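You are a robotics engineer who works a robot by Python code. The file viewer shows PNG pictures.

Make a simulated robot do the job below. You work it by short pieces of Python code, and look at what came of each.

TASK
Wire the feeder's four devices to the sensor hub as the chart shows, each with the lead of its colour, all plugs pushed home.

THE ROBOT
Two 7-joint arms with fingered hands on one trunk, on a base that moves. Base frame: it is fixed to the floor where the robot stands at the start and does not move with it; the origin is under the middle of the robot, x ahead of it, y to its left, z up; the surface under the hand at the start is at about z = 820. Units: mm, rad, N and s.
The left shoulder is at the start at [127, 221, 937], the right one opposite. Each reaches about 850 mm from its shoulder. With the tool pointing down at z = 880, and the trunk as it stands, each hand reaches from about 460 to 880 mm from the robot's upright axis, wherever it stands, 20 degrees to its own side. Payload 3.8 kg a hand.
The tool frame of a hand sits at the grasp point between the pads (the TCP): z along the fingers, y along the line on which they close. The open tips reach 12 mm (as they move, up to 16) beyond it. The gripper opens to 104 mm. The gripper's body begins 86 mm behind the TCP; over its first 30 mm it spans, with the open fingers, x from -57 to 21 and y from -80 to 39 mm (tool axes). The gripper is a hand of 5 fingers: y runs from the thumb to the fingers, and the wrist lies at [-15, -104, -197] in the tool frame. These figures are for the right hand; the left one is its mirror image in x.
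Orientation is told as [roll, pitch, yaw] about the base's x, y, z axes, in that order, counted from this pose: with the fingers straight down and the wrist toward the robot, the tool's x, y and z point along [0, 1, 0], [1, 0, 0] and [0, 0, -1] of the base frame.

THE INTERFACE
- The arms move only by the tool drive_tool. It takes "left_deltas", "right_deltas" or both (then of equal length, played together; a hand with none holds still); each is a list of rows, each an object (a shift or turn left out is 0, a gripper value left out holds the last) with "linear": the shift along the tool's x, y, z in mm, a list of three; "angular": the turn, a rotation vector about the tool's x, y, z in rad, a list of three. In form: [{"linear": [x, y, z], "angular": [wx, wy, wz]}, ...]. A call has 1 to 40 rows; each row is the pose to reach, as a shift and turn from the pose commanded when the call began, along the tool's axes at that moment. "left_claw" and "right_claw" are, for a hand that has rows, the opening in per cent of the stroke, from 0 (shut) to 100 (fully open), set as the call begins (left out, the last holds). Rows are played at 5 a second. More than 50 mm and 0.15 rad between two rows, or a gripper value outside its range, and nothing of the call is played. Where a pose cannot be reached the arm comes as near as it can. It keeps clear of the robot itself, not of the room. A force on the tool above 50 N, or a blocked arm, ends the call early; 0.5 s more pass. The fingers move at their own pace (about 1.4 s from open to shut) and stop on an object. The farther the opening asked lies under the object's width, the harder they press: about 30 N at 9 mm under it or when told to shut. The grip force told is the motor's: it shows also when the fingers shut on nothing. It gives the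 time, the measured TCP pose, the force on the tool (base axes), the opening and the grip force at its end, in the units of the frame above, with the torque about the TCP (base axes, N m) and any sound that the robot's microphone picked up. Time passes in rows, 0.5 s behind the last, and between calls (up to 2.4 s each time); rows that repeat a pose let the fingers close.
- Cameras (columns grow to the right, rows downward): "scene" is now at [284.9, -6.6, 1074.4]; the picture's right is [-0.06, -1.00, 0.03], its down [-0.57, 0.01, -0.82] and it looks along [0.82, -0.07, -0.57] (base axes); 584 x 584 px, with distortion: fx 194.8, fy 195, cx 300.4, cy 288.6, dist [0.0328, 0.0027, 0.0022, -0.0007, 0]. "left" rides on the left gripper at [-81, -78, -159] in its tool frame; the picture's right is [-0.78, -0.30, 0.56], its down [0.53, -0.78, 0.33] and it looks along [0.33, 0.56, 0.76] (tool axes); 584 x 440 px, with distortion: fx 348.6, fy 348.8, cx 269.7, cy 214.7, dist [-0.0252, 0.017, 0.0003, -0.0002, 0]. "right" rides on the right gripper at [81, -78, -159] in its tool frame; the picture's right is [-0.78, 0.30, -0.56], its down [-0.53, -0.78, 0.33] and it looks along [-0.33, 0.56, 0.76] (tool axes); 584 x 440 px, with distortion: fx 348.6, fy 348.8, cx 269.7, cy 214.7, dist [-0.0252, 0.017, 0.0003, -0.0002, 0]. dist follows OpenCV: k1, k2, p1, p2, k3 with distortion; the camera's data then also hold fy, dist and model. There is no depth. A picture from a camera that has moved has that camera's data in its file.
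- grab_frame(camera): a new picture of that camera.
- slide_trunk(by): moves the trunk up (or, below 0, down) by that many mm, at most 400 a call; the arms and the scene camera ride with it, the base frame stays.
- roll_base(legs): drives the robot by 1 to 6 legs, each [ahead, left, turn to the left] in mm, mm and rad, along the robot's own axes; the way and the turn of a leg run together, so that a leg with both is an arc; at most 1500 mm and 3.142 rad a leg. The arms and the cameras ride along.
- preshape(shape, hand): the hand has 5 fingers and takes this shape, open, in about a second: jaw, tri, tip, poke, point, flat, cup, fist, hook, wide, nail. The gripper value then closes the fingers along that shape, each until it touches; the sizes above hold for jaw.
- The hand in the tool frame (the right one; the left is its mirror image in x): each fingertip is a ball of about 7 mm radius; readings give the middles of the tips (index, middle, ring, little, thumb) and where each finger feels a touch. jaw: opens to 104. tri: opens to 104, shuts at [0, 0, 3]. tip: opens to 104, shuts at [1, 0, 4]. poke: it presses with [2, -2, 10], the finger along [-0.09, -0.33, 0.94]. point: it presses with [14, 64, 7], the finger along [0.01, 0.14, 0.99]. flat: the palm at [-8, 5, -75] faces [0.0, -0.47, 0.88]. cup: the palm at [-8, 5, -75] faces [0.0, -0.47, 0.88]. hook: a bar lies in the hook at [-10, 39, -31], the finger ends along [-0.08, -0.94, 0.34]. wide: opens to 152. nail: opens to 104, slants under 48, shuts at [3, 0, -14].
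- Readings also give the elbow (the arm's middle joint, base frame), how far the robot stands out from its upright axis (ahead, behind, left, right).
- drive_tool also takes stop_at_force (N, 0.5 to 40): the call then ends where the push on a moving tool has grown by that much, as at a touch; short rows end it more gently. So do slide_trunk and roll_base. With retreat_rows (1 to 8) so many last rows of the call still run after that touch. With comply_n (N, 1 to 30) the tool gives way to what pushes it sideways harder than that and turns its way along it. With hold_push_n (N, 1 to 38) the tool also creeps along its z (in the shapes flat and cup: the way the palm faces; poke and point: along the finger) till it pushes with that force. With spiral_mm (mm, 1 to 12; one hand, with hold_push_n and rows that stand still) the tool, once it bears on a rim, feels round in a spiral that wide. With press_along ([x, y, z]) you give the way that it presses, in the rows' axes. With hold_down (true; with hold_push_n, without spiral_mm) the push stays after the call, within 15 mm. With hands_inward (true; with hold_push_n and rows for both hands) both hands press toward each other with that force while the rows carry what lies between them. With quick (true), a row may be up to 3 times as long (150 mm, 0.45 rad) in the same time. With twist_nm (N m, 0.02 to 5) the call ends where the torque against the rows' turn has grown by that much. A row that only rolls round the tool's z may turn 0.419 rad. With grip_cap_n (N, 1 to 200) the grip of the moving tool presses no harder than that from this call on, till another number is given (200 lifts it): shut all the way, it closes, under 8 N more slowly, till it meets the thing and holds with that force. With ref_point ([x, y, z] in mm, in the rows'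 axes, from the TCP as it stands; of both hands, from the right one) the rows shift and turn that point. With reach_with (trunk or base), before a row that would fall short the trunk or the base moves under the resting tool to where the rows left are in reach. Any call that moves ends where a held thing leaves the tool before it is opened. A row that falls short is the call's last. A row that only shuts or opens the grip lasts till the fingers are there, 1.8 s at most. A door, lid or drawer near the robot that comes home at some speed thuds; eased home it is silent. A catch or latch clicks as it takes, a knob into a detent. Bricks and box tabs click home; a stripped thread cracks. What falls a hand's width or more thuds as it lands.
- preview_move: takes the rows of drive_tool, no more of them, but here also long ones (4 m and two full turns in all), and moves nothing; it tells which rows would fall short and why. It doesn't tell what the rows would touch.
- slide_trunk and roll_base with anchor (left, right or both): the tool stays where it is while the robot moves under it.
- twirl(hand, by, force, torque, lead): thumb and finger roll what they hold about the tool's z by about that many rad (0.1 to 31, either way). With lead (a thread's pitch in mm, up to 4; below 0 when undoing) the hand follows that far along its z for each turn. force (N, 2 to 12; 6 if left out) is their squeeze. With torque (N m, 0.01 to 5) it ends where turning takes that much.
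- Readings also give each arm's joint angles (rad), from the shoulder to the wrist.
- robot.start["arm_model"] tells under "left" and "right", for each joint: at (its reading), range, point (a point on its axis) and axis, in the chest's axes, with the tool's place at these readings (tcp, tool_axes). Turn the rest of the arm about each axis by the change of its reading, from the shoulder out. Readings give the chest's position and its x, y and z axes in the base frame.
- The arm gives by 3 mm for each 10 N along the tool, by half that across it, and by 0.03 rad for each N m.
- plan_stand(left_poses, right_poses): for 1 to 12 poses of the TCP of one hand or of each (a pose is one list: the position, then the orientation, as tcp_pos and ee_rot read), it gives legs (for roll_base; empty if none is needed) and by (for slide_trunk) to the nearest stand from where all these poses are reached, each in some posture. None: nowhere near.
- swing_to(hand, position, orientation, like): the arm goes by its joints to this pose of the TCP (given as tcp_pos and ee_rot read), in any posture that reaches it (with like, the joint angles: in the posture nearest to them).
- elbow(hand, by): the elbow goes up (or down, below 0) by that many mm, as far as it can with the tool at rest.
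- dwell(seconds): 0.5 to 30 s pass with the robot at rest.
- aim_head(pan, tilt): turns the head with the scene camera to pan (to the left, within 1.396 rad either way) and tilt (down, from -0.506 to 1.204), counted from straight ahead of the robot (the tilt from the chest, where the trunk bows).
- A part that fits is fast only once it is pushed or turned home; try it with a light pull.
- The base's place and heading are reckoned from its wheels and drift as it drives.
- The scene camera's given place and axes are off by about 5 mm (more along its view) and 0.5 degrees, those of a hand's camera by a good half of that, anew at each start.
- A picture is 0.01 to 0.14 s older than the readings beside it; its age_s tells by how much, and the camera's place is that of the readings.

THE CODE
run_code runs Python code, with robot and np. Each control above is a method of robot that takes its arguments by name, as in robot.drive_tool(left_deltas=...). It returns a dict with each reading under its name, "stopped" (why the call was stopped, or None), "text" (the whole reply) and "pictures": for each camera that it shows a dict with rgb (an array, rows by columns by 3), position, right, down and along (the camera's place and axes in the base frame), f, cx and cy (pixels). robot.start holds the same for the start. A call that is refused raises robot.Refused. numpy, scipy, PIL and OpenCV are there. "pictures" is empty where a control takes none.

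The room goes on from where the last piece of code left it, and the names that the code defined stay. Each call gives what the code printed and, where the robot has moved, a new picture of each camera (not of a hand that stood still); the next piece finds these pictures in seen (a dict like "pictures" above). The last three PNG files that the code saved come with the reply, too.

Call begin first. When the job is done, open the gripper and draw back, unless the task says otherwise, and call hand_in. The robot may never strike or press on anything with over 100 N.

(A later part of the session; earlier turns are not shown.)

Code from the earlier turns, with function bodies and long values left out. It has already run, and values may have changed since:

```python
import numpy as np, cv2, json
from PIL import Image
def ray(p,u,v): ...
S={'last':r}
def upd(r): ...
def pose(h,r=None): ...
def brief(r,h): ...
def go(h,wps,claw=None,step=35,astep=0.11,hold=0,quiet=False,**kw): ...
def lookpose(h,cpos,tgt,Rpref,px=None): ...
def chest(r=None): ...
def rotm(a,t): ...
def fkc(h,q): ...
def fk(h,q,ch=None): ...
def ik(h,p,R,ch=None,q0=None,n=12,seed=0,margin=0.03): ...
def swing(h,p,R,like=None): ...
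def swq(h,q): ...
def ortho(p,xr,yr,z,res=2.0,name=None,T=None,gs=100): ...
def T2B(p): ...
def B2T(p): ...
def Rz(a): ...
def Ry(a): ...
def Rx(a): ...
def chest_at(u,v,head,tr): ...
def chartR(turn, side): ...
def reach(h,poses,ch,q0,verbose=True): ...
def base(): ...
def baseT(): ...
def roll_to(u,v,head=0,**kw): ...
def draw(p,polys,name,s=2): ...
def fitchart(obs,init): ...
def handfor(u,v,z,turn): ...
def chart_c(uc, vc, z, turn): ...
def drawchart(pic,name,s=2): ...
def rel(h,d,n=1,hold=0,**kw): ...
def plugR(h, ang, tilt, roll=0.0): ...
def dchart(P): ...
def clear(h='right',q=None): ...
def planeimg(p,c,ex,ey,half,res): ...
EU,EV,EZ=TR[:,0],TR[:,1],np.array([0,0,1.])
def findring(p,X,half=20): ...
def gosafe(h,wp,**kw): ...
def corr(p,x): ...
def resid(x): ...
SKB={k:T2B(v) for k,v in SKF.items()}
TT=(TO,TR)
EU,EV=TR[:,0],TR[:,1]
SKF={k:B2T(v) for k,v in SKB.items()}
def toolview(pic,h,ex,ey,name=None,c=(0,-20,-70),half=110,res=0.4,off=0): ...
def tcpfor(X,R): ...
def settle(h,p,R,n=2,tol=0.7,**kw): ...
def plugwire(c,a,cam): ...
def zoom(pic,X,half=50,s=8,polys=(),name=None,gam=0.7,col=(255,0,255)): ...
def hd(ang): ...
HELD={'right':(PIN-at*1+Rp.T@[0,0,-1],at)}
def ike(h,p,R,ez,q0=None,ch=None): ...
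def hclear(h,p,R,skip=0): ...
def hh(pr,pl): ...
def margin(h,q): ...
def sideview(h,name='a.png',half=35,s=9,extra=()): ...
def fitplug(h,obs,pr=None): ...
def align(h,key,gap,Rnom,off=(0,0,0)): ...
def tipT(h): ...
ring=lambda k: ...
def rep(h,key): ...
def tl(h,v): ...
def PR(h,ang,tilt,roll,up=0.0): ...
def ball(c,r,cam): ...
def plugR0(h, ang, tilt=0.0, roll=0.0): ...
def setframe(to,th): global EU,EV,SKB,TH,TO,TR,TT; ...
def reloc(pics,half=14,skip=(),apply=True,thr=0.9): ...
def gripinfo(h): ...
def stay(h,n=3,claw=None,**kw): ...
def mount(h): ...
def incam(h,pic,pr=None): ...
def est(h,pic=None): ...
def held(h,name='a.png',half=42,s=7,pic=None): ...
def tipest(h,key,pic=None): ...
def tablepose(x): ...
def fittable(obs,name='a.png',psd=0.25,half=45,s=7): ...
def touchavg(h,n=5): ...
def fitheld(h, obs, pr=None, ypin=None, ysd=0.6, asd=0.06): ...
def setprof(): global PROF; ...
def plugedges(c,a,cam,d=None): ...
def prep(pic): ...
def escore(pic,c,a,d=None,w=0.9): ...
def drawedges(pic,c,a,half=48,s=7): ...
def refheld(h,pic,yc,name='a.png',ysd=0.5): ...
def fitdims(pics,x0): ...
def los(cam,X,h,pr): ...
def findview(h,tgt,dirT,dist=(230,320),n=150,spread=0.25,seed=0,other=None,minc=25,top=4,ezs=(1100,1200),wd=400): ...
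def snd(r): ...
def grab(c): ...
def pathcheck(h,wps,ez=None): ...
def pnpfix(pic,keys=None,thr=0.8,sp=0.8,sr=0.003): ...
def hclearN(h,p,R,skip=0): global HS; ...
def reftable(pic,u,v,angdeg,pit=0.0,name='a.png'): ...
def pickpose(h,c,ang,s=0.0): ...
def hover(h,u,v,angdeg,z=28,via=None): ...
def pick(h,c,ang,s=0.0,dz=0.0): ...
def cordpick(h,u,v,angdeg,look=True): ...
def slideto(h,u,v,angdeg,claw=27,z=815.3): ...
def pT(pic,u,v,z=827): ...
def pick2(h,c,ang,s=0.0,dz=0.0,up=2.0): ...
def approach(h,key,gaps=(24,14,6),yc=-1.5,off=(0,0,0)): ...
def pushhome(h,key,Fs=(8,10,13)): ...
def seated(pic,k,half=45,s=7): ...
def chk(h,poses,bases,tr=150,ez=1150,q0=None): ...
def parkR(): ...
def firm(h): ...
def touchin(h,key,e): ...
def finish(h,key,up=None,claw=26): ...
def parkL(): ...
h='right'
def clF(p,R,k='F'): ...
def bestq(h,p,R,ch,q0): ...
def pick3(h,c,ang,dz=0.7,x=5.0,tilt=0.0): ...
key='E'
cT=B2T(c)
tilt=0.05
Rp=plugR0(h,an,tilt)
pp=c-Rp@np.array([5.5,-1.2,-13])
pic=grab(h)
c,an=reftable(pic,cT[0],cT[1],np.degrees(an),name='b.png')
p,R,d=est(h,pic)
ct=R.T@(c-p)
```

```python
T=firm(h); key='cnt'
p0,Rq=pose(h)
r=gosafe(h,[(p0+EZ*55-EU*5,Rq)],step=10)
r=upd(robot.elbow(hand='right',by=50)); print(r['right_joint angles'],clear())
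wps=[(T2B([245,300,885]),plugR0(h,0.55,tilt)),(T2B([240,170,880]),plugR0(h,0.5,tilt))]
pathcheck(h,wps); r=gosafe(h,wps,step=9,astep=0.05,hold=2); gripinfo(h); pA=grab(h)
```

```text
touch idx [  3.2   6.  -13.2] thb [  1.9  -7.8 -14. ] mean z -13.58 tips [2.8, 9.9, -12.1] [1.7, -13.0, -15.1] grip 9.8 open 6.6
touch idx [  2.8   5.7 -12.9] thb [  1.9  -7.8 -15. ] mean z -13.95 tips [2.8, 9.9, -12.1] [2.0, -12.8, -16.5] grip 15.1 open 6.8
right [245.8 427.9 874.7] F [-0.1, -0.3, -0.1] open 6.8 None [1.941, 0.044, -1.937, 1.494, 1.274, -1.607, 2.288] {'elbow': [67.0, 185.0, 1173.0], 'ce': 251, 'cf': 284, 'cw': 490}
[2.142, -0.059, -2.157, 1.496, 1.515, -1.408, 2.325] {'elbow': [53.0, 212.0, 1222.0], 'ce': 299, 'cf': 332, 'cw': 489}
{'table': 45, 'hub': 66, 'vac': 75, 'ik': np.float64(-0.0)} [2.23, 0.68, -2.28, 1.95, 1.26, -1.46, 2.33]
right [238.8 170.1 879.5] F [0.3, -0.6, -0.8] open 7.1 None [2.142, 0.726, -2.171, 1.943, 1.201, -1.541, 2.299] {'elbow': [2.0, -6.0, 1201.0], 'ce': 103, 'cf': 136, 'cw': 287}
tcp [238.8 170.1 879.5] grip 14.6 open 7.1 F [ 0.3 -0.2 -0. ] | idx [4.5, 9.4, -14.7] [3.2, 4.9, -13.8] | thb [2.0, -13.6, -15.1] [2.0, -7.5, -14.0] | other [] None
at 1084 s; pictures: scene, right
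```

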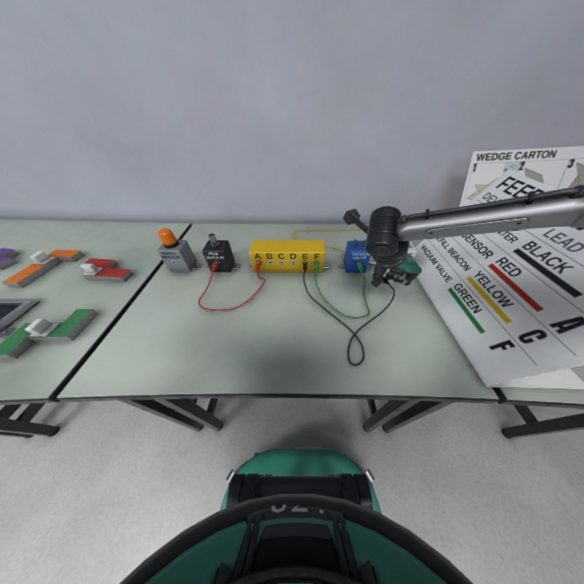

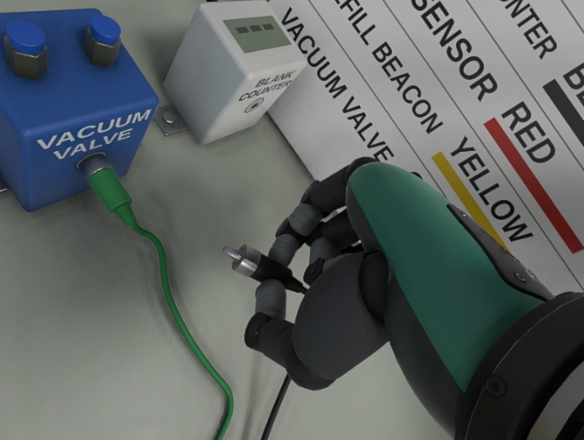

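```python
r=upd(robot.elbow(hand='right',by=30)); print(r['right_joint angles'],clear())
wps=[(T2B([228,100,858]),plugR0(h,0.45,tilt))]
pathcheck(h,wps); r=gosafe(h,wps,step=9,astep=0.05,hold=2); pB=grab(h)
r=gosafe(h,[(T2B([228,82,854]),plugR0(h,0.2,tilt))],step=9,astep=0.05,hold=2); pC=grab(h)
offs=[]
for v in (pA,pB,pC):
    f=findring(v,SKB[key],20)
    if f: o,d=ray(v,*f[0]); X=B2T(o+d*(SKB[key][2]-o[2])/d[2])-SKF[key]; print(round(f[1],2),X); offs.append(X)
p1,R1=align(h,key,42,plugR0(h,0,tilt)); r=gosafe(h,[(p1,R1)],step=9,astep=0.05,hold=2); gripinfo(h)
pic=grab(h); refheld(h,pic,-1.5,ysd=0.3); tipest(h,key,pic)
Image.fromarray(np.hstack([zoom(v,SKB[key],35,6,ring(key)) for v in (pA,pB,pC)])).save('b.png')
```

```text
[2.286, 0.649, -2.328, 1.948, 1.295, -1.431, 2.335] {'elbow': [1.0, 10.0, 1229.0], 'ce': 133, 'cf': 166, 'cw': 286}
{'table': 25, 'ik': np.float64(-0.0), 'chart': 73} [2.36, 0.79, -2.51, 2.0, 1.22, -1.34, 2.32]
right [227.3 101.7 858.5] F [0.0, 0.4, 0.1] open 7.1 None [2.135, 0.944, -2.217, 2.011, 1.077, -1.524, 2.25] {'elbow': [-35.0, -53.0, 1174.0], 'ce': 59, 'cf': 92, 'cw': 217}
right [228.1  80.2 853. ] F [0.8, -0.1, 0.2] open 7.1 None [2.086, 0.913, -2.183, 1.909, 1.161, -1.609, 2.393] {'elbow': [-26.0, -47.0, 1168.0], 'ce': 57, 'cf': 90, 'cw': 209}
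0.94 [-2.1  0.8  0. ]
0.96 [-0.4  0.7  0. ]
0.95 [-0.2 -0.1  0. ]
right [271.   80.5 851. ] F [0.1, 0.5, 0.4] open 6.9 None [1.998, 0.777, -2.119, 1.669, 1.232, -1.639, 2.522] {'elbow': [5.0, -17.0, 1160.0], 'ce': 70, 'cf': 103, 'cw': 214}
tcp [271.   80.5 851. ] grip 14.5 open 6.9 F [ 0.2 -0.1 -0.1] | idx [4.5, 9.4, -14.7] [3.8, 5.1, -13.4] | thb [1.0, -12.5, -14.5] [2.3, -7.8, -14.0] | other [] None
held [5.99, -1.81, -10.77] [0.994, -0.103, 0.046] tip [35.8, -4.89, -9.39] score 596
tip-sock [-42.7   3.8   1.6] axis [0.994, 0.088, 0.066] cam-tcp [0.  0.9 1.3]
at 1090 s; pictures: scene, right, a.png, b.png
```

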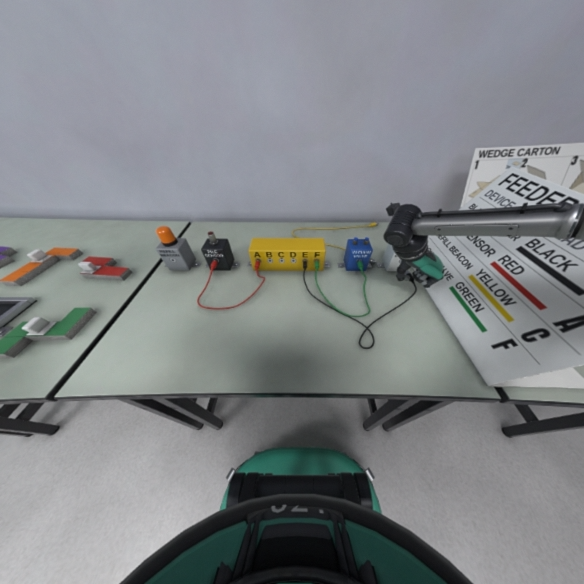

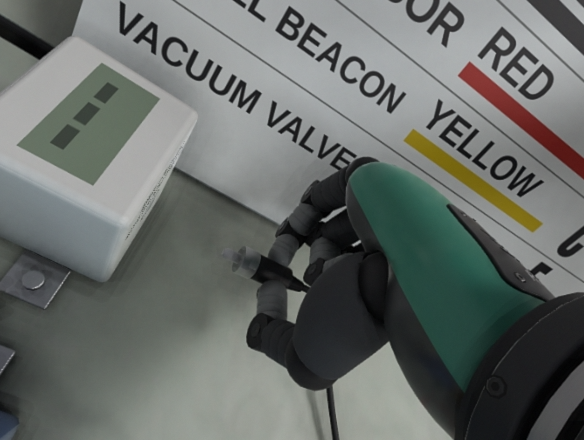

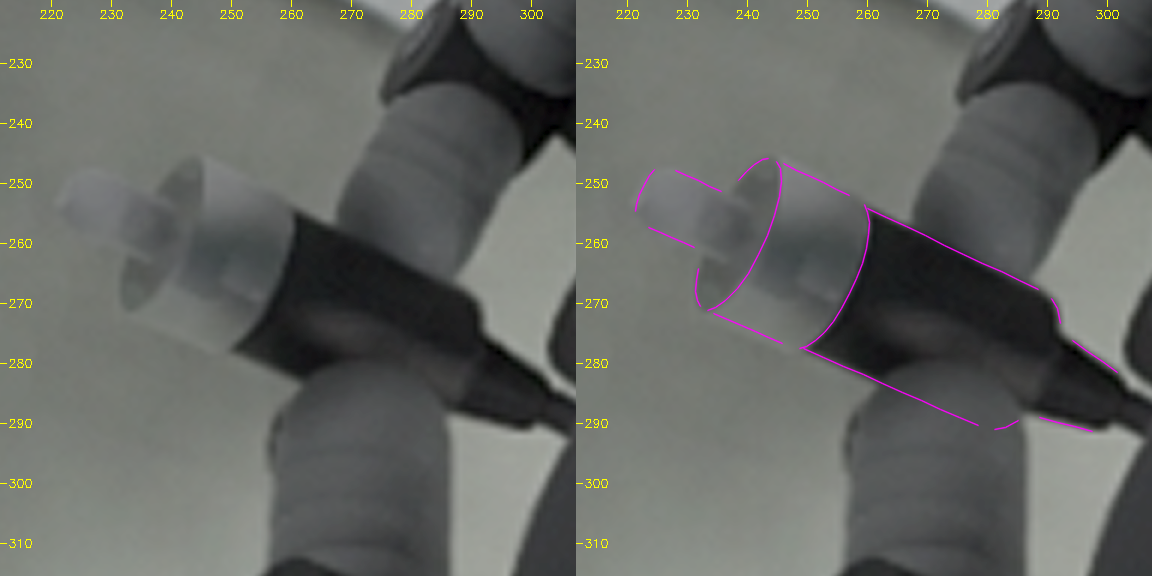

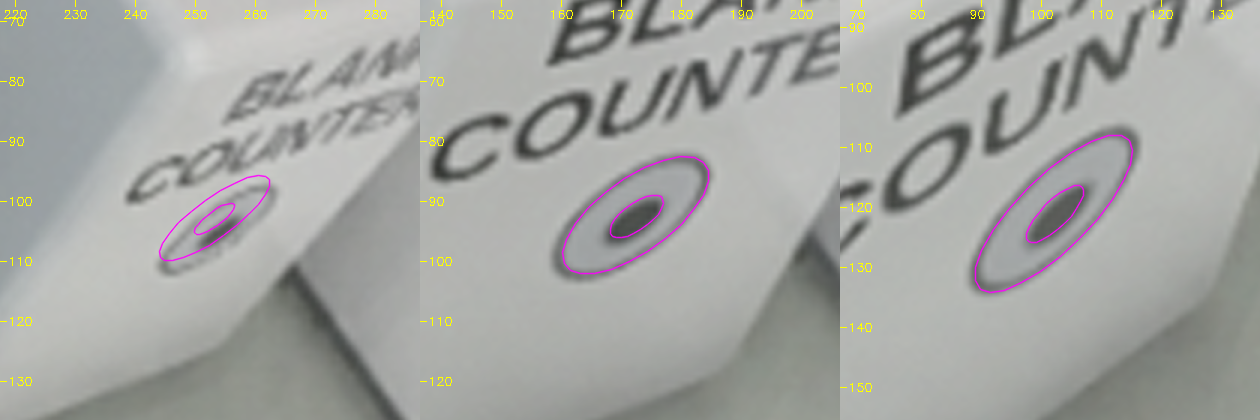

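```python
p1,R1=align(h,key,34,plugR0(h,0,tilt)); print(hclearN(h,*align(h,key,-11,plugR0(h,0,tilt)),0)); r=gosafe(h,[(p1,R1)],step=5,astep=0.03,hold=2); gripinfo(h)
pic=grab(h); refheld(h,pic,-1.5,ysd=0.3); tipest(h,key,pic)
```

```text
{'cnt': (11, 8), 'table': (38, 0), 'chart': (47, 3)}
right [279.   81.7 850.3] F [0.4, 0.2, -0.4] open 6.8 None [1.963, 0.703, -2.086, 1.518, 1.326, -1.693, 2.489] {'elbow': [19.0, 1.0, 1156.0], 'ce': 82, 'cf': 115, 'cw': 217}
tcp [279.   81.7 850.3] grip 15.1 open 6.8 F [-0.1 -0.2 -0.1] | idx [4.5, 9.4, -14.7] [2.6, 5.1, -12.3] | thb [1.0, -12.5, -14.5] [1.2, -7.9, -14.7] | other [] None
held [5.73, -1.86, -10.59] [0.99, -0.128, 0.052] tip [35.44, -5.71, -9.03] score 615
tip-sock [-32.9   1.7  -1.2] axis [1.0, 0.021, -0.005] cam-tcp [ 2.1 -0.9  2.4]
at 1092 s; pictures: scene, right, a.png
```

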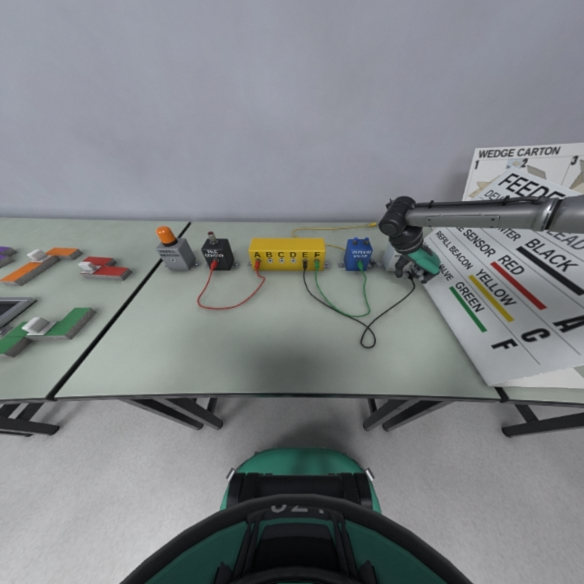

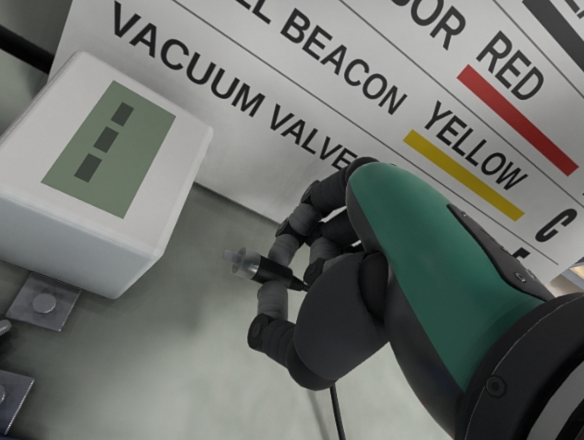

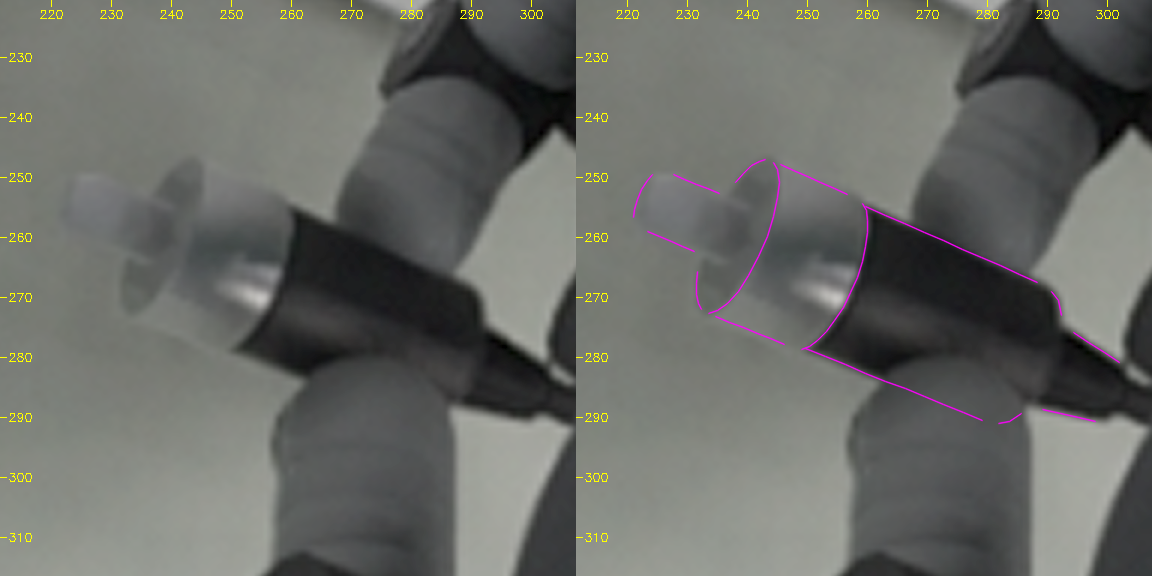

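```python
stay(h,5,claw=0,grip_cap_n=10); touchavg(h,2)
pic=grab(h); refheld(h,pic,-1.5,ysd=0.3,name=None)
upd(robot.dwell(seconds=2)); pic=grab(h); refheld(h,pic,-1.5,ysd=0.3); tipest(h,key,pic)
```

```text
touch idx [  4.1   4.7 -12.8] thb [  1.7  -8.2 -14.1] mean z -13.48 tips [4.0, 10.5, -13.4] [1.9, -13.1, -15.3] grip 9.9 open 6.9
held [6.34, -1.93, -10.52] [0.991, -0.131, 0.035] tip [36.07, -5.86, -9.47] score 598
held [6.52, -1.82, -9.98] [0.996, -0.085, 0.032] tip [36.4, -4.38, -9.01] score 625
tip-sock [-33.3   0.3  -0.7] axis [1.0, -0.022, 0.014] cam-tcp [-0.6  0.9  0.9]
at 1096 s; pictures: scene, a.png
```

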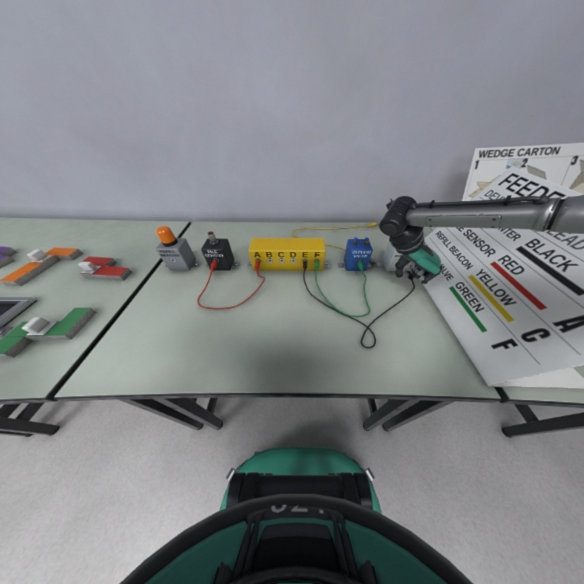

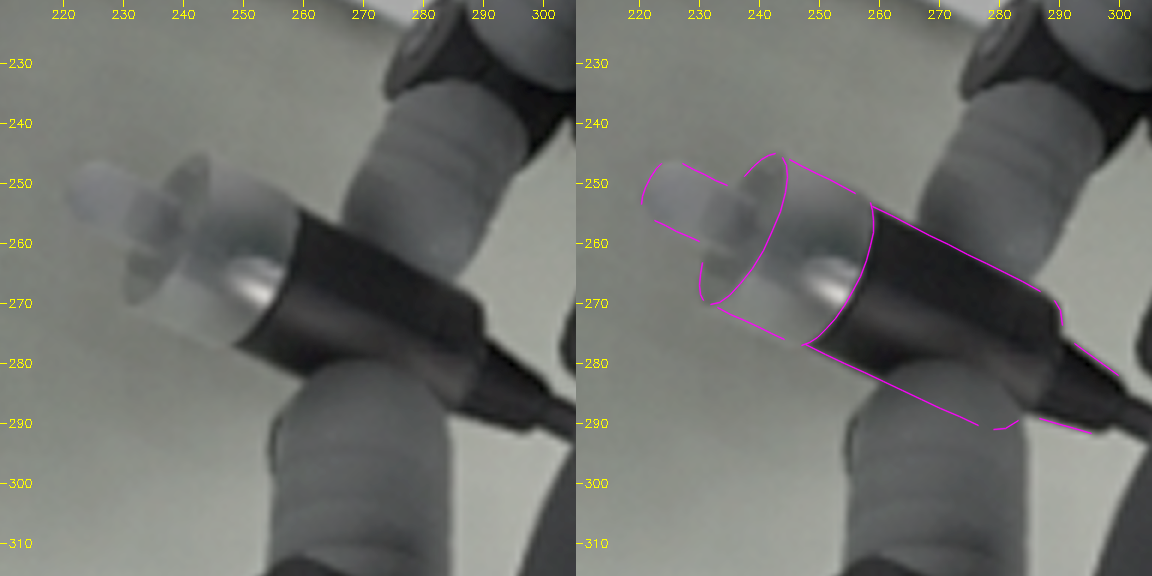

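```python
for i in range(5):
    upd(robot.dwell(seconds=1)); pic=grab(h); refheld(h,pic,-1.5,ysd=0.3,name=None)
tipest(h,key,pic)
```

```text
held [6.52, -1.82, -9.97] [0.996, -0.085, 0.032] tip [36.39, -4.38, -9.0] score 618
held [6.55, -1.84, -10.0] [0.996, -0.086, 0.033] tip [36.42, -4.41, -9.01] score 610
held [6.51, -1.81, -9.95] [0.996, -0.085, 0.032] tip [36.39, -4.37, -8.98] score 628
held [6.5, -1.8, -9.94] [0.996, -0.085, 0.033] tip [36.37, -4.36, -8.96] score 614
held [6.54, -1.81, -9.98] [0.996, -0.085, 0.032] tip [36.41, -4.36, -9.03] score 624
tip-sock [-33.3   0.3  -0.7] axis [1.0, -0.023, 0.015] cam-tcp [-0.6  0.9  0.9]
at 1101 s; pictures: scene
```

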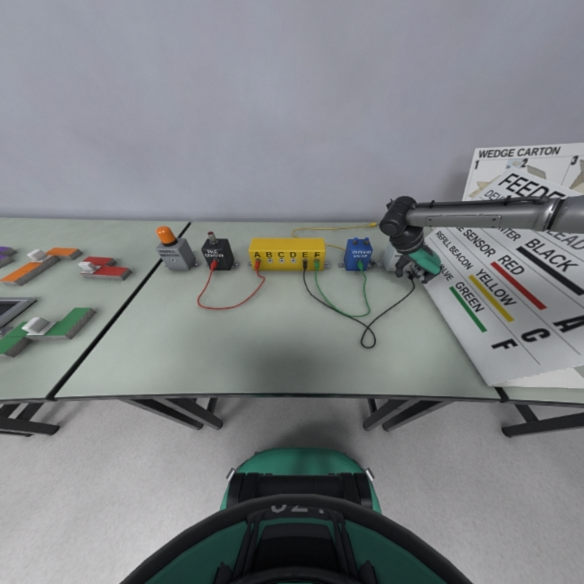

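```python
e,pic=approach(h,key,gaps=(22,13),off=(0,-0.6,0))
refheld(h,pic,-1.7,ysd=0.3,name='b.png')
e,pic=approach(h,key,gaps=(9,6),off=(0,-0.6,0))
e=touchin(h,key,e)
```

```text
tip-sock [-33.3   0.3  -0.7] axis [1.0, -0.023, 0.015] cam-tcp [-0.6  0.9  0.9]
tip-sock [-21.3  -1.5  -1.5] axis [1.0, -0.023, 0.015] cam-tcp [ 0.2 -0.2  0. ]
tip-sock [-12.7  -0.6   1. ] axis [1.0, -0.023, 0.015] cam-tcp [-0.4  1.4  1.6]
filtered [-12.9  -0.    0.4]
tcp [299.6  79.7 852.9] grip 9.9 open 6.5 F [ 0.5  0.2 -0.1] | idx [4.0, 10.5, -13.4] [4.1, 5.8, -12.8] | thb [1.9, -13.1, -15.3] [2.9, -8.5, -13.2] | other [] None
held [6.95, -2.24, -10.46] [0.994, -0.104, 0.027] tip [36.77, -5.35, -9.64] score 580
tip-sock [-12.3   0.3   1.6] axis [1.0, -0.004, 0.019] cam-tcp [-0.4  1.4  1.6]
tip-sock [-8.2 -0.9 -1.6] axis [1.0, -0.004, 0.019] cam-tcp [ 0.4  2.4 -0. ]
tip-sock [-6.4 -1.1  0.6] axis [1.0, -0.005, 0.019] cam-tcp [-0.9 -1.8  1.1]
filtered [-6.1 -0.2  0.2]
tcp [305.7  79.9 852.1] grip 9.8 open 6.6 F [-0.4  0.3 -0.3] | idx [4.0, 10.5, -13.4] [4.0, 5.3, -13.4] | thb [2.8, -14.6, -15.5] [2.8, -8.0, -13.8] | other [] None
tcp [312.1  81.  851.5] grip 10.6 open 6.6 F [-1.3  1.  -0.7] | idx [4.0, 10.5, -13.4] [4.5, 4.6, -12.9] | thb [3.0, -13.5, -15.2] [3.2, -8.2, -14.2] | other [] stopped in row 9 (right hand): the force on the tool changed by as muc
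["stopped in row 9 (right hand): the force on the tool changed by as much as was asked; the commanded pose now lies on the row's line, as far along as the tool got"]
tip-sock [ 1.5  1.3 -0.7] axis [1.0, -0.004, 0.022] cam-tcp [ 2.1  0.6 -0.4]
tcp [314.2  80.8 851.4] grip 9.8 open 6.6 F [-2.8  0.7  0.1] | idx [4.0, 10.5, -13.4] [4.2, 5.1, -13.0] | thb [1.8, -12.7, -15.4] [3.5, -8.1, -14.1] | other [] None
[]
tip-sock [ 3.6  1.  -0.5] axis [1.0, -0.004, 0.022] cam-tcp [2.1 0.5 0.1]
at 1109 s; pictures: scene, right, b.png, a.png
```

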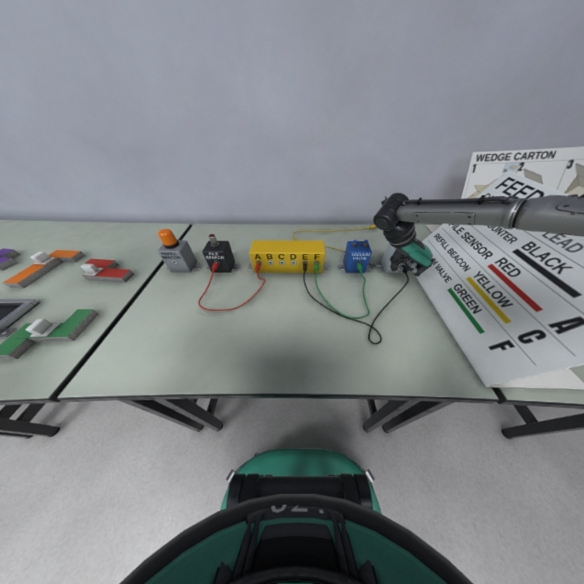

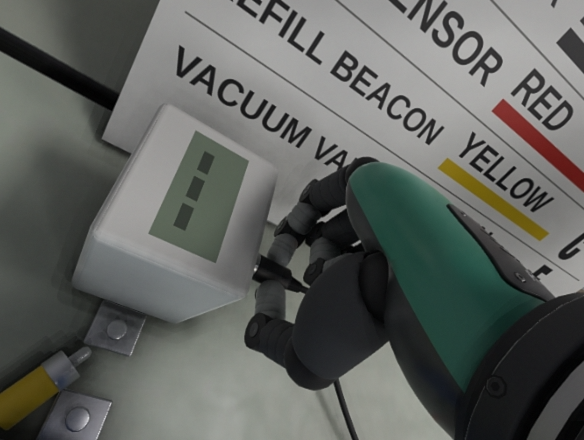

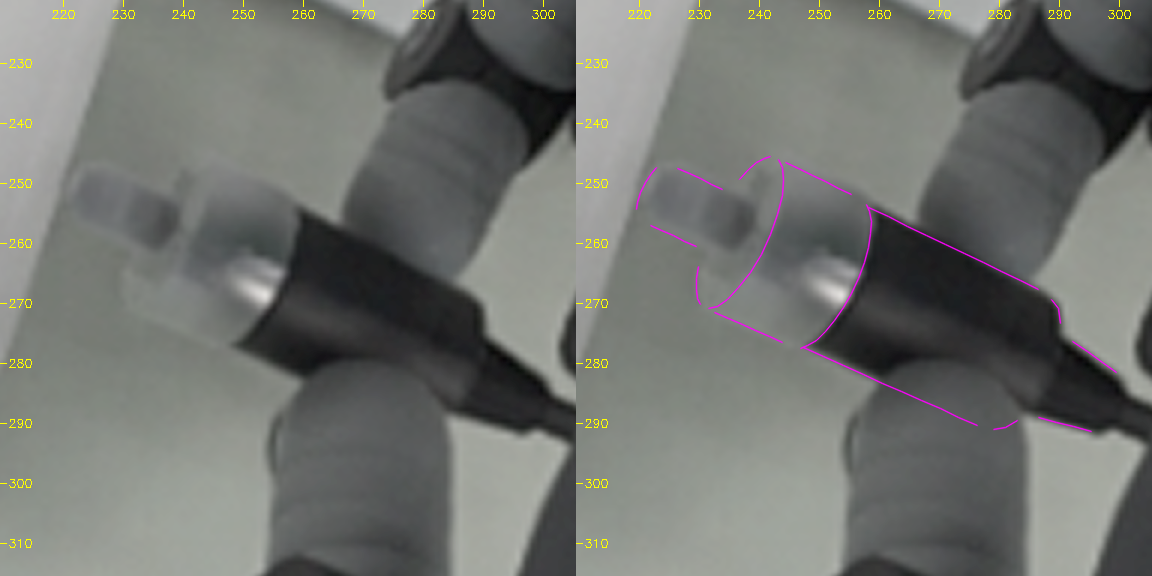

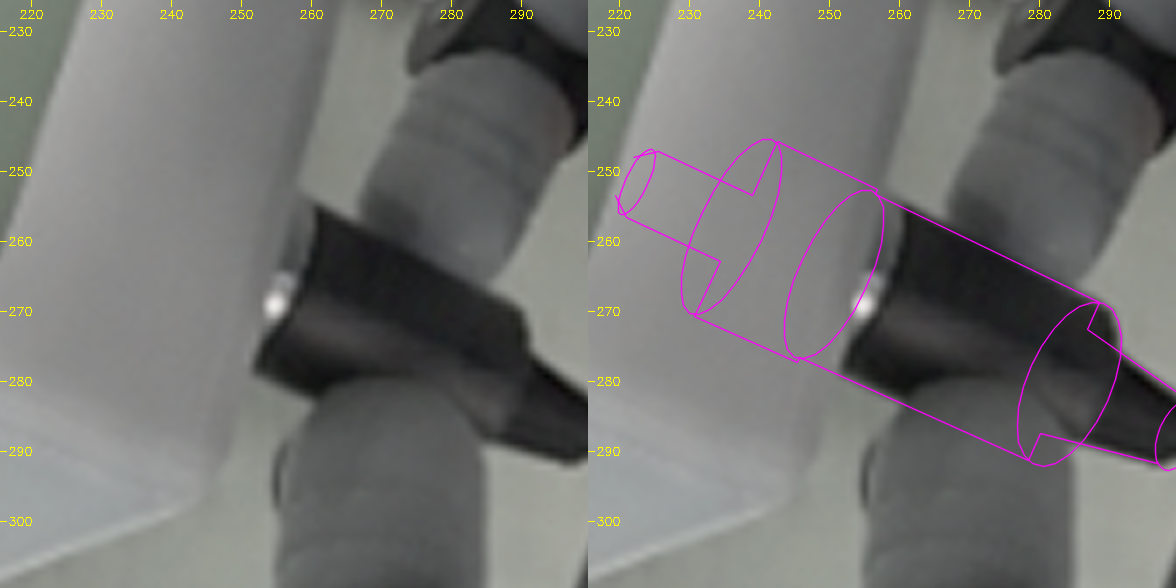

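```python
rel(h,EV*0.4,1,1); gripinfo(h)
ok=pushhome(h,key,Fs=(6,7)); held(h);
```

```text
tcp [315.7  79.7 852.5] grip 9.6 open 6.6 F [-4.9  0.5 -1. ] | idx [4.0, 10.5, -13.4] [3.9, 6.2, -12.8] | thb [1.8, -12.7, -15.4] [2.4, -8.1, -14.1] | other [] None
tcp [316.1  79.1 851.9] grip 10.1 open 6.6 F [-4.9  0.6 -0. ] | idx [4.0, 10.5, -13.4] [4.6, 4.5, -13.2] | thb [1.8, -12.7, -15.4] [2.5, -8.2, -14.1] | other [] None
6 []
tip-sock [ 4.7 -0.3 -0.5] axis [1.0, -0.004, 0.021] cam-tcp [ 0.6  1.2 -0.8]
tcp [316.2  80.7 853.1] grip 10.0 open 6.5 F [-6.2  0.4  0. ] | idx [4.0, 10.5, -13.4] [3.4, 5.2, -12.8] | thb [1.8, -12.7, -15.4] [1.9, -8.1, -14.6] | other [] None
7 []
tip-sock [5.5 0.6 1.7] axis [1.0, -0.005, 0.022] cam-tcp [ 1.8 -0.2  1.1]
at 1114 s; pictures: scene, a.png
```

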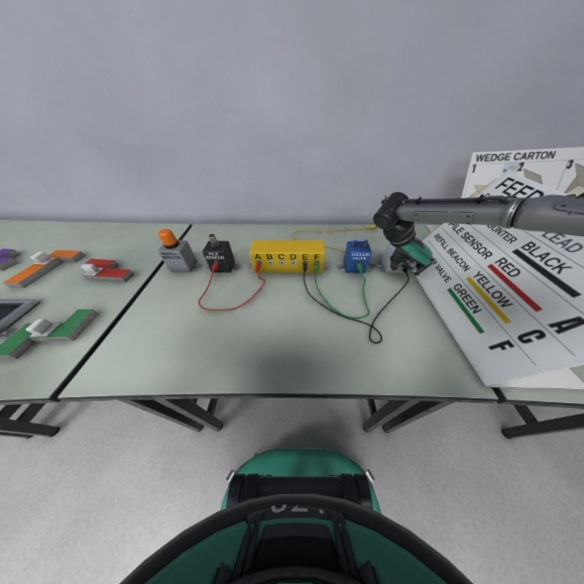

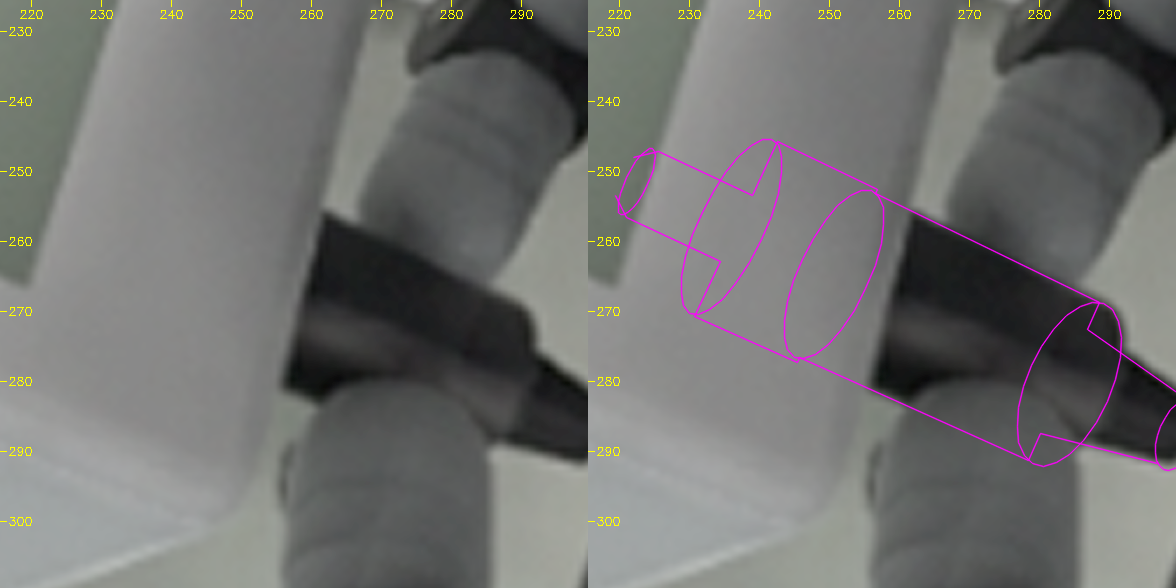

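```python
stay(h,5,claw=0,grip_cap_n=15); gripinfo(h)
ok=pushhome(h,key,Fs=(8,10,13)); print(ok); held(h);
```

```text
tcp [317.4  81.1 853. ] grip 15.2 open 6.1 F [-6.  -0.5 -0.2] | idx [6.8, 9.4, -13.4] [6.1, 3.8, -13.3] | thb [1.8, -12.7, -15.4] [1.8, -8.7, -14.0] | other [] None
tcp [317.8  81.4 853. ] grip 15.5 open 6.1 F [-7.2  0.9  0.4] | idx [6.8, 9.4, -13.4] [5.6, 4.4, -13.4] | thb [3.0, -12.9, -15.0] [3.0, -8.1, -14.3] | other [] None
8 []
tip-sock [6.7 0.9 0.6] axis [1.0, -0.003, 0.021] cam-tcp [ 1.2 -0.9 -0.8]
tcp [318.   79.5 853.2] grip 15.3 open 6.2 F [-9.2  1.   0.5] | idx [6.8, 9.4, -13.4] [5.9, 5.1, -13.8] | thb [2.9, -12.5, -16.2] [2.9, -7.9, -14.7] | other [] None
10 []
tip-sock [7.1 0.  0.9] axis [1.0, -0.003, 0.02] cam-tcp [ 1.4  1.  -0.6]
tcp [322.2  81.  852.7] grip 15.2 open 6.2 F [-10.1   0.6   0.6] | idx [6.8, 9.4, -13.4] [6.5, 4.9, -12.4] | thb [4.0, -13.0, -16.1] [4.5, -7.7, -13.7] | other [] None
13 ['heard: snap']
tip-sock [10.8  0.9  0.7] axis [1.0, -0.004, 0.02] cam-tcp [ 0.5 -0.1  0.1]
True
at 1122 s; pictures: scene, right, a.png
```

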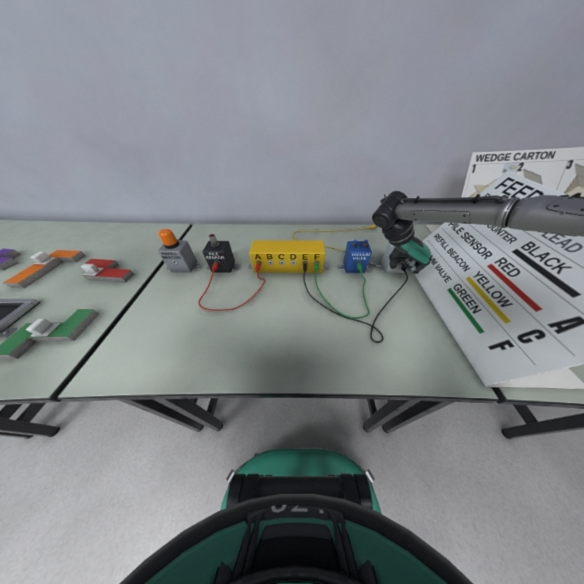

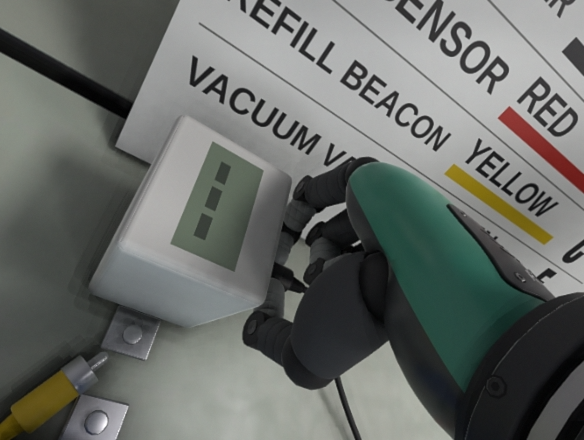

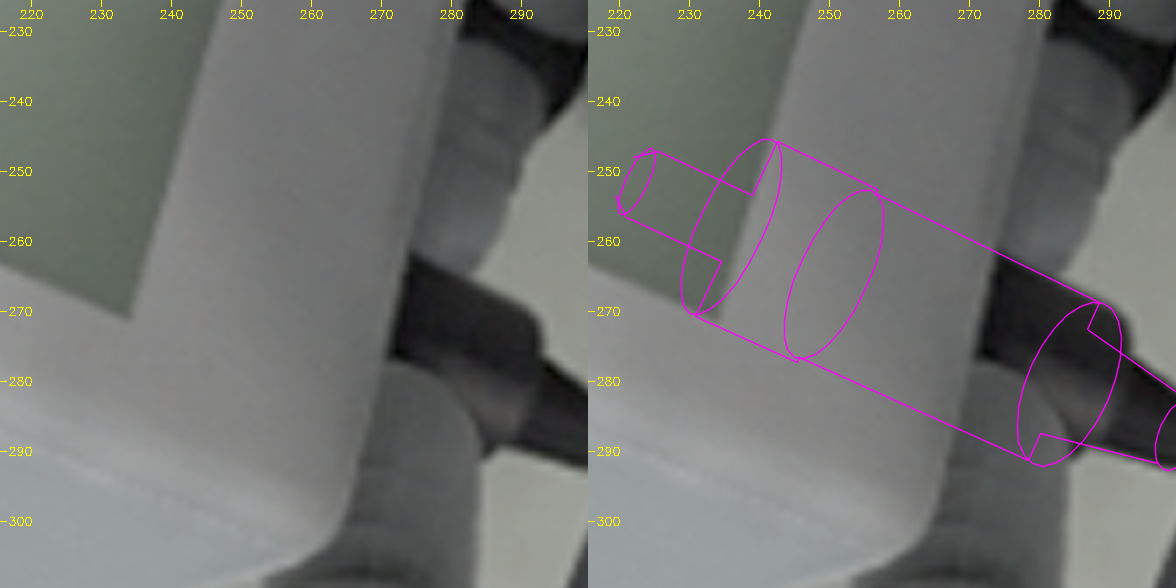

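```python
finish(h,key,claw=24); print(clear())
r=upd(robot.elbow(hand='right',by=45)); print(clear())
wps=[(T2B([290,95,935]),plugR0(h,0.2)),(T2B([230,120,930]),plugR0(h,0.65))]
pathcheck(h,wps); r=gosafe(h,wps,step=15,hold=2)
pic=grab(h); Image.fromarray(seated(pic,'cnt')).save('b.png')
```

```text
tcp [322.7  80.2 852.4] grip 15.1 open 6.1 F [-11.1  -0.2   0.3] | idx [6.8, 9.4, -13.4] [5.2, 4.5, -12.8] | thb [3.0, -12.7, -15.1] [3.8, -8.0, -13.5] | other [] None
[]
tip-sock [11.5  0.5  0.4] axis [1.0, -0.003, 0.02] cam-tcp [0.8 0.5 0. ]
tcp [322.9  79.6 852.9] grip 14.6 open 6.1 F [-4.3  0.2 -0.2] | idx [6.8, 9.4, -13.4] [5.6, 4.7, -12.9] | thb [4.2, -12.5, -15.1] [4.0, -8.0, -14.2] | other [] None
tcp [322.5  80.2 851.6] grip 0.0 open 25.2 F [-0.5 -0.1 -0. ] | idx [2.5, 20.1, -13.4] None | thb [2.4, -21.2, -14.3] None | other [] None
tcp [319.7  79.7 890.7] grip 0.1 open 25.2 F [-0.3 -0.1 -0.4] | idx [2.5, 20.1, -13.4] None | thb [2.4, -21.2, -14.3] None | other [] None
[]
{'elbow': [32.0, 22.0, 1163.0], 'ce': 105, 'cf': 138, 'cw': 235}
{'elbow': [34.0, 51.0, 1212.0], 'ce': 154, 'cf': 187, 'cw': 236}
{'cnt': 28, 'vac': 68, 'table': 73, 'ik': np.float64(-0.0)} [2.29, 0.94, -2.19, 2.04, 1.18, -1.54, 1.99]
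right [228.7 120.5 929.3] F [0.0, 0.3, 0.3] open 25.2 None [2.272, 0.948, -2.176, 2.04, 1.171, -1.538, 1.988] {'elbow': [-48.0, -54.0, 1208.0], 'ce': 88, 'cf': 121, 'cw': 260}
at 1134 s; pictures: scene, right, b.png
```

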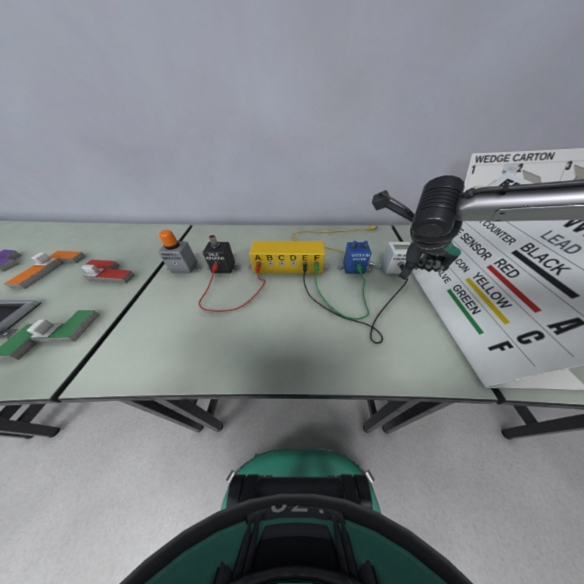

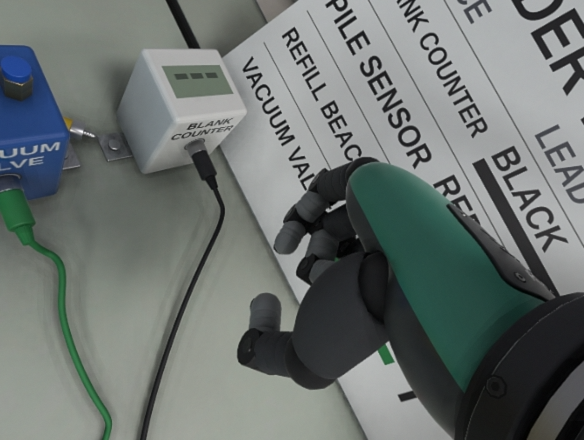

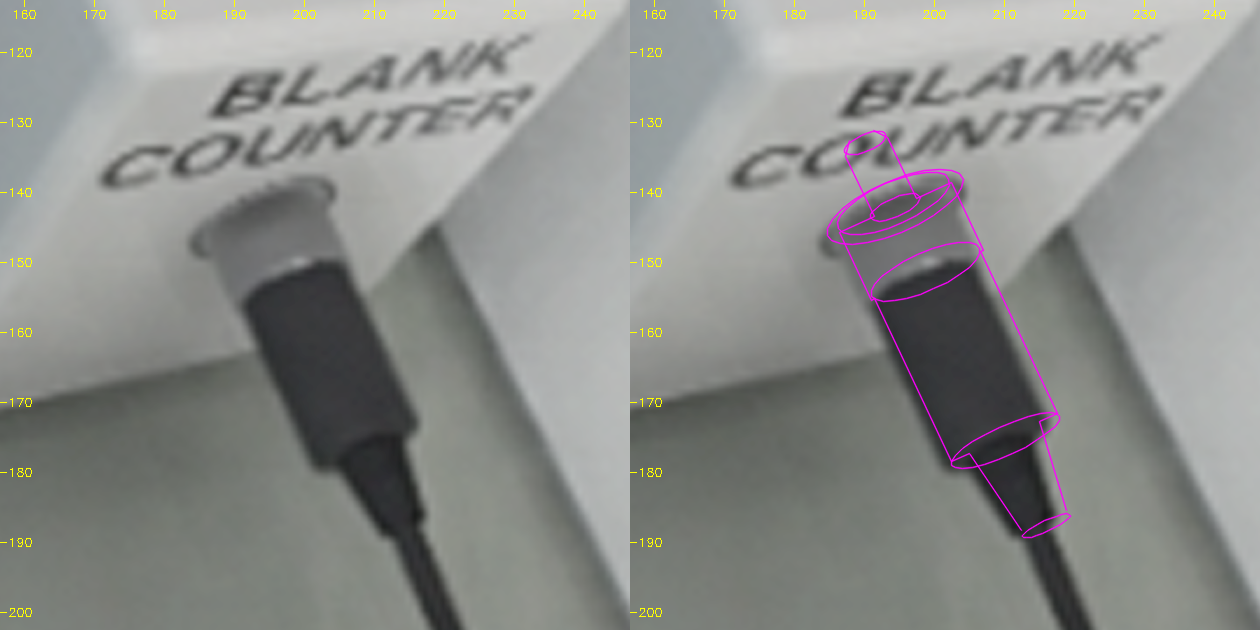

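```python
r=gosafe(h,[(T2B([220,200,1000]),plugR0(h,0.9)),(T2B([200,280,1090]),plugR0(h,1.2))],step=30)
r=roll_to(-262,428); r=roll_to(-180,428); print(clear())
r=upd(robot.slide_trunk(by=-(S['last']['chest position'][2]-1062))); print(r['stopped'],B2T(r['chest position']),B2T(r['right_tcp_pos']),B2T(r['left_tcp_pos']),clear())
r=gosafe(h,[(T2B([210,420,980]),plugR0(h,1.2))],step=30,hold=2)
pic=grab(h); reloc([pic],skip=('A','pile','F','vac','E','cnt'),thr=0.85)
wps=[(T2B([300,400,1030]),plugR0(h,1.4)),(T2B([470,300,980]),plugR0(h,1.3))]
pathcheck(h,wps); r=gosafe(h,wps,step=30,hold=2)
pB=grab(h); ortho(pB,(380,680),(100,520),822,res=0.4,name='a.png',T=TT,gs=20);
```

```text
right [ 200.8  281.8 1089.7] F [0.2, 0.1, 0.4] open 25.2 None [2.464, 0.693, -1.838, 2.007, 1.51, -1.583, 1.616] {'elbow': [-33.0, 6.0, 1278.0], 'ce': 172, 'cf': 205, 'cw': 440}
base [-266.   421.5   -0. ] -0.005 None [540.0, 341.0, 559.0, 452.0]
base [-180.4  433.6    0. ] 0.003 None [539.0, 382.0, 560.0, 452.0]
{'elbow': [66.0, 51.0, 1280.0], 'ce': 198, 'cf': 231, 'cw': 480}
None [-132.8  435.1 1054.4] [ 300.3  325.6 1023.6] [ 273.  836. 1116.] {'elbow': [142.0, 49.0, 1103.0], 'ce': 99, 'cf': 132, 'cw': 446}
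right [212.8 418.9 980.8] F [0.3, 0.2, 0.5] open 25.2 None [2.456, 0.442, -1.592, 2.203, 1.604, -1.778, 2.073] {'elbow': [136.0, 117.0, 1201.0], 'ce': 206, 'cf': 239, 'cw': 505}
reloc ['D', 'C', 'B'] [-0.6  0.2] -0.0009 rms 0.09
{'hub': 77, 'ik': np.float64(-0.0)} [2.54, 0.52, -2.13, 1.55, 1.56, -1.19, 1.25]
right [468.1 302.5 973.8] F [0.1, -0.1, 0.7] open 25.2 None [2.246, 0.616, -1.737, 1.56, 1.297, -1.414, 1.223] {'elbow': [147.0, 70.0, 1139.0], 'ce': 134, 'cf': 167, 'cw': 390}
at 1145 s; pictures: scene, right, left, a.png
```

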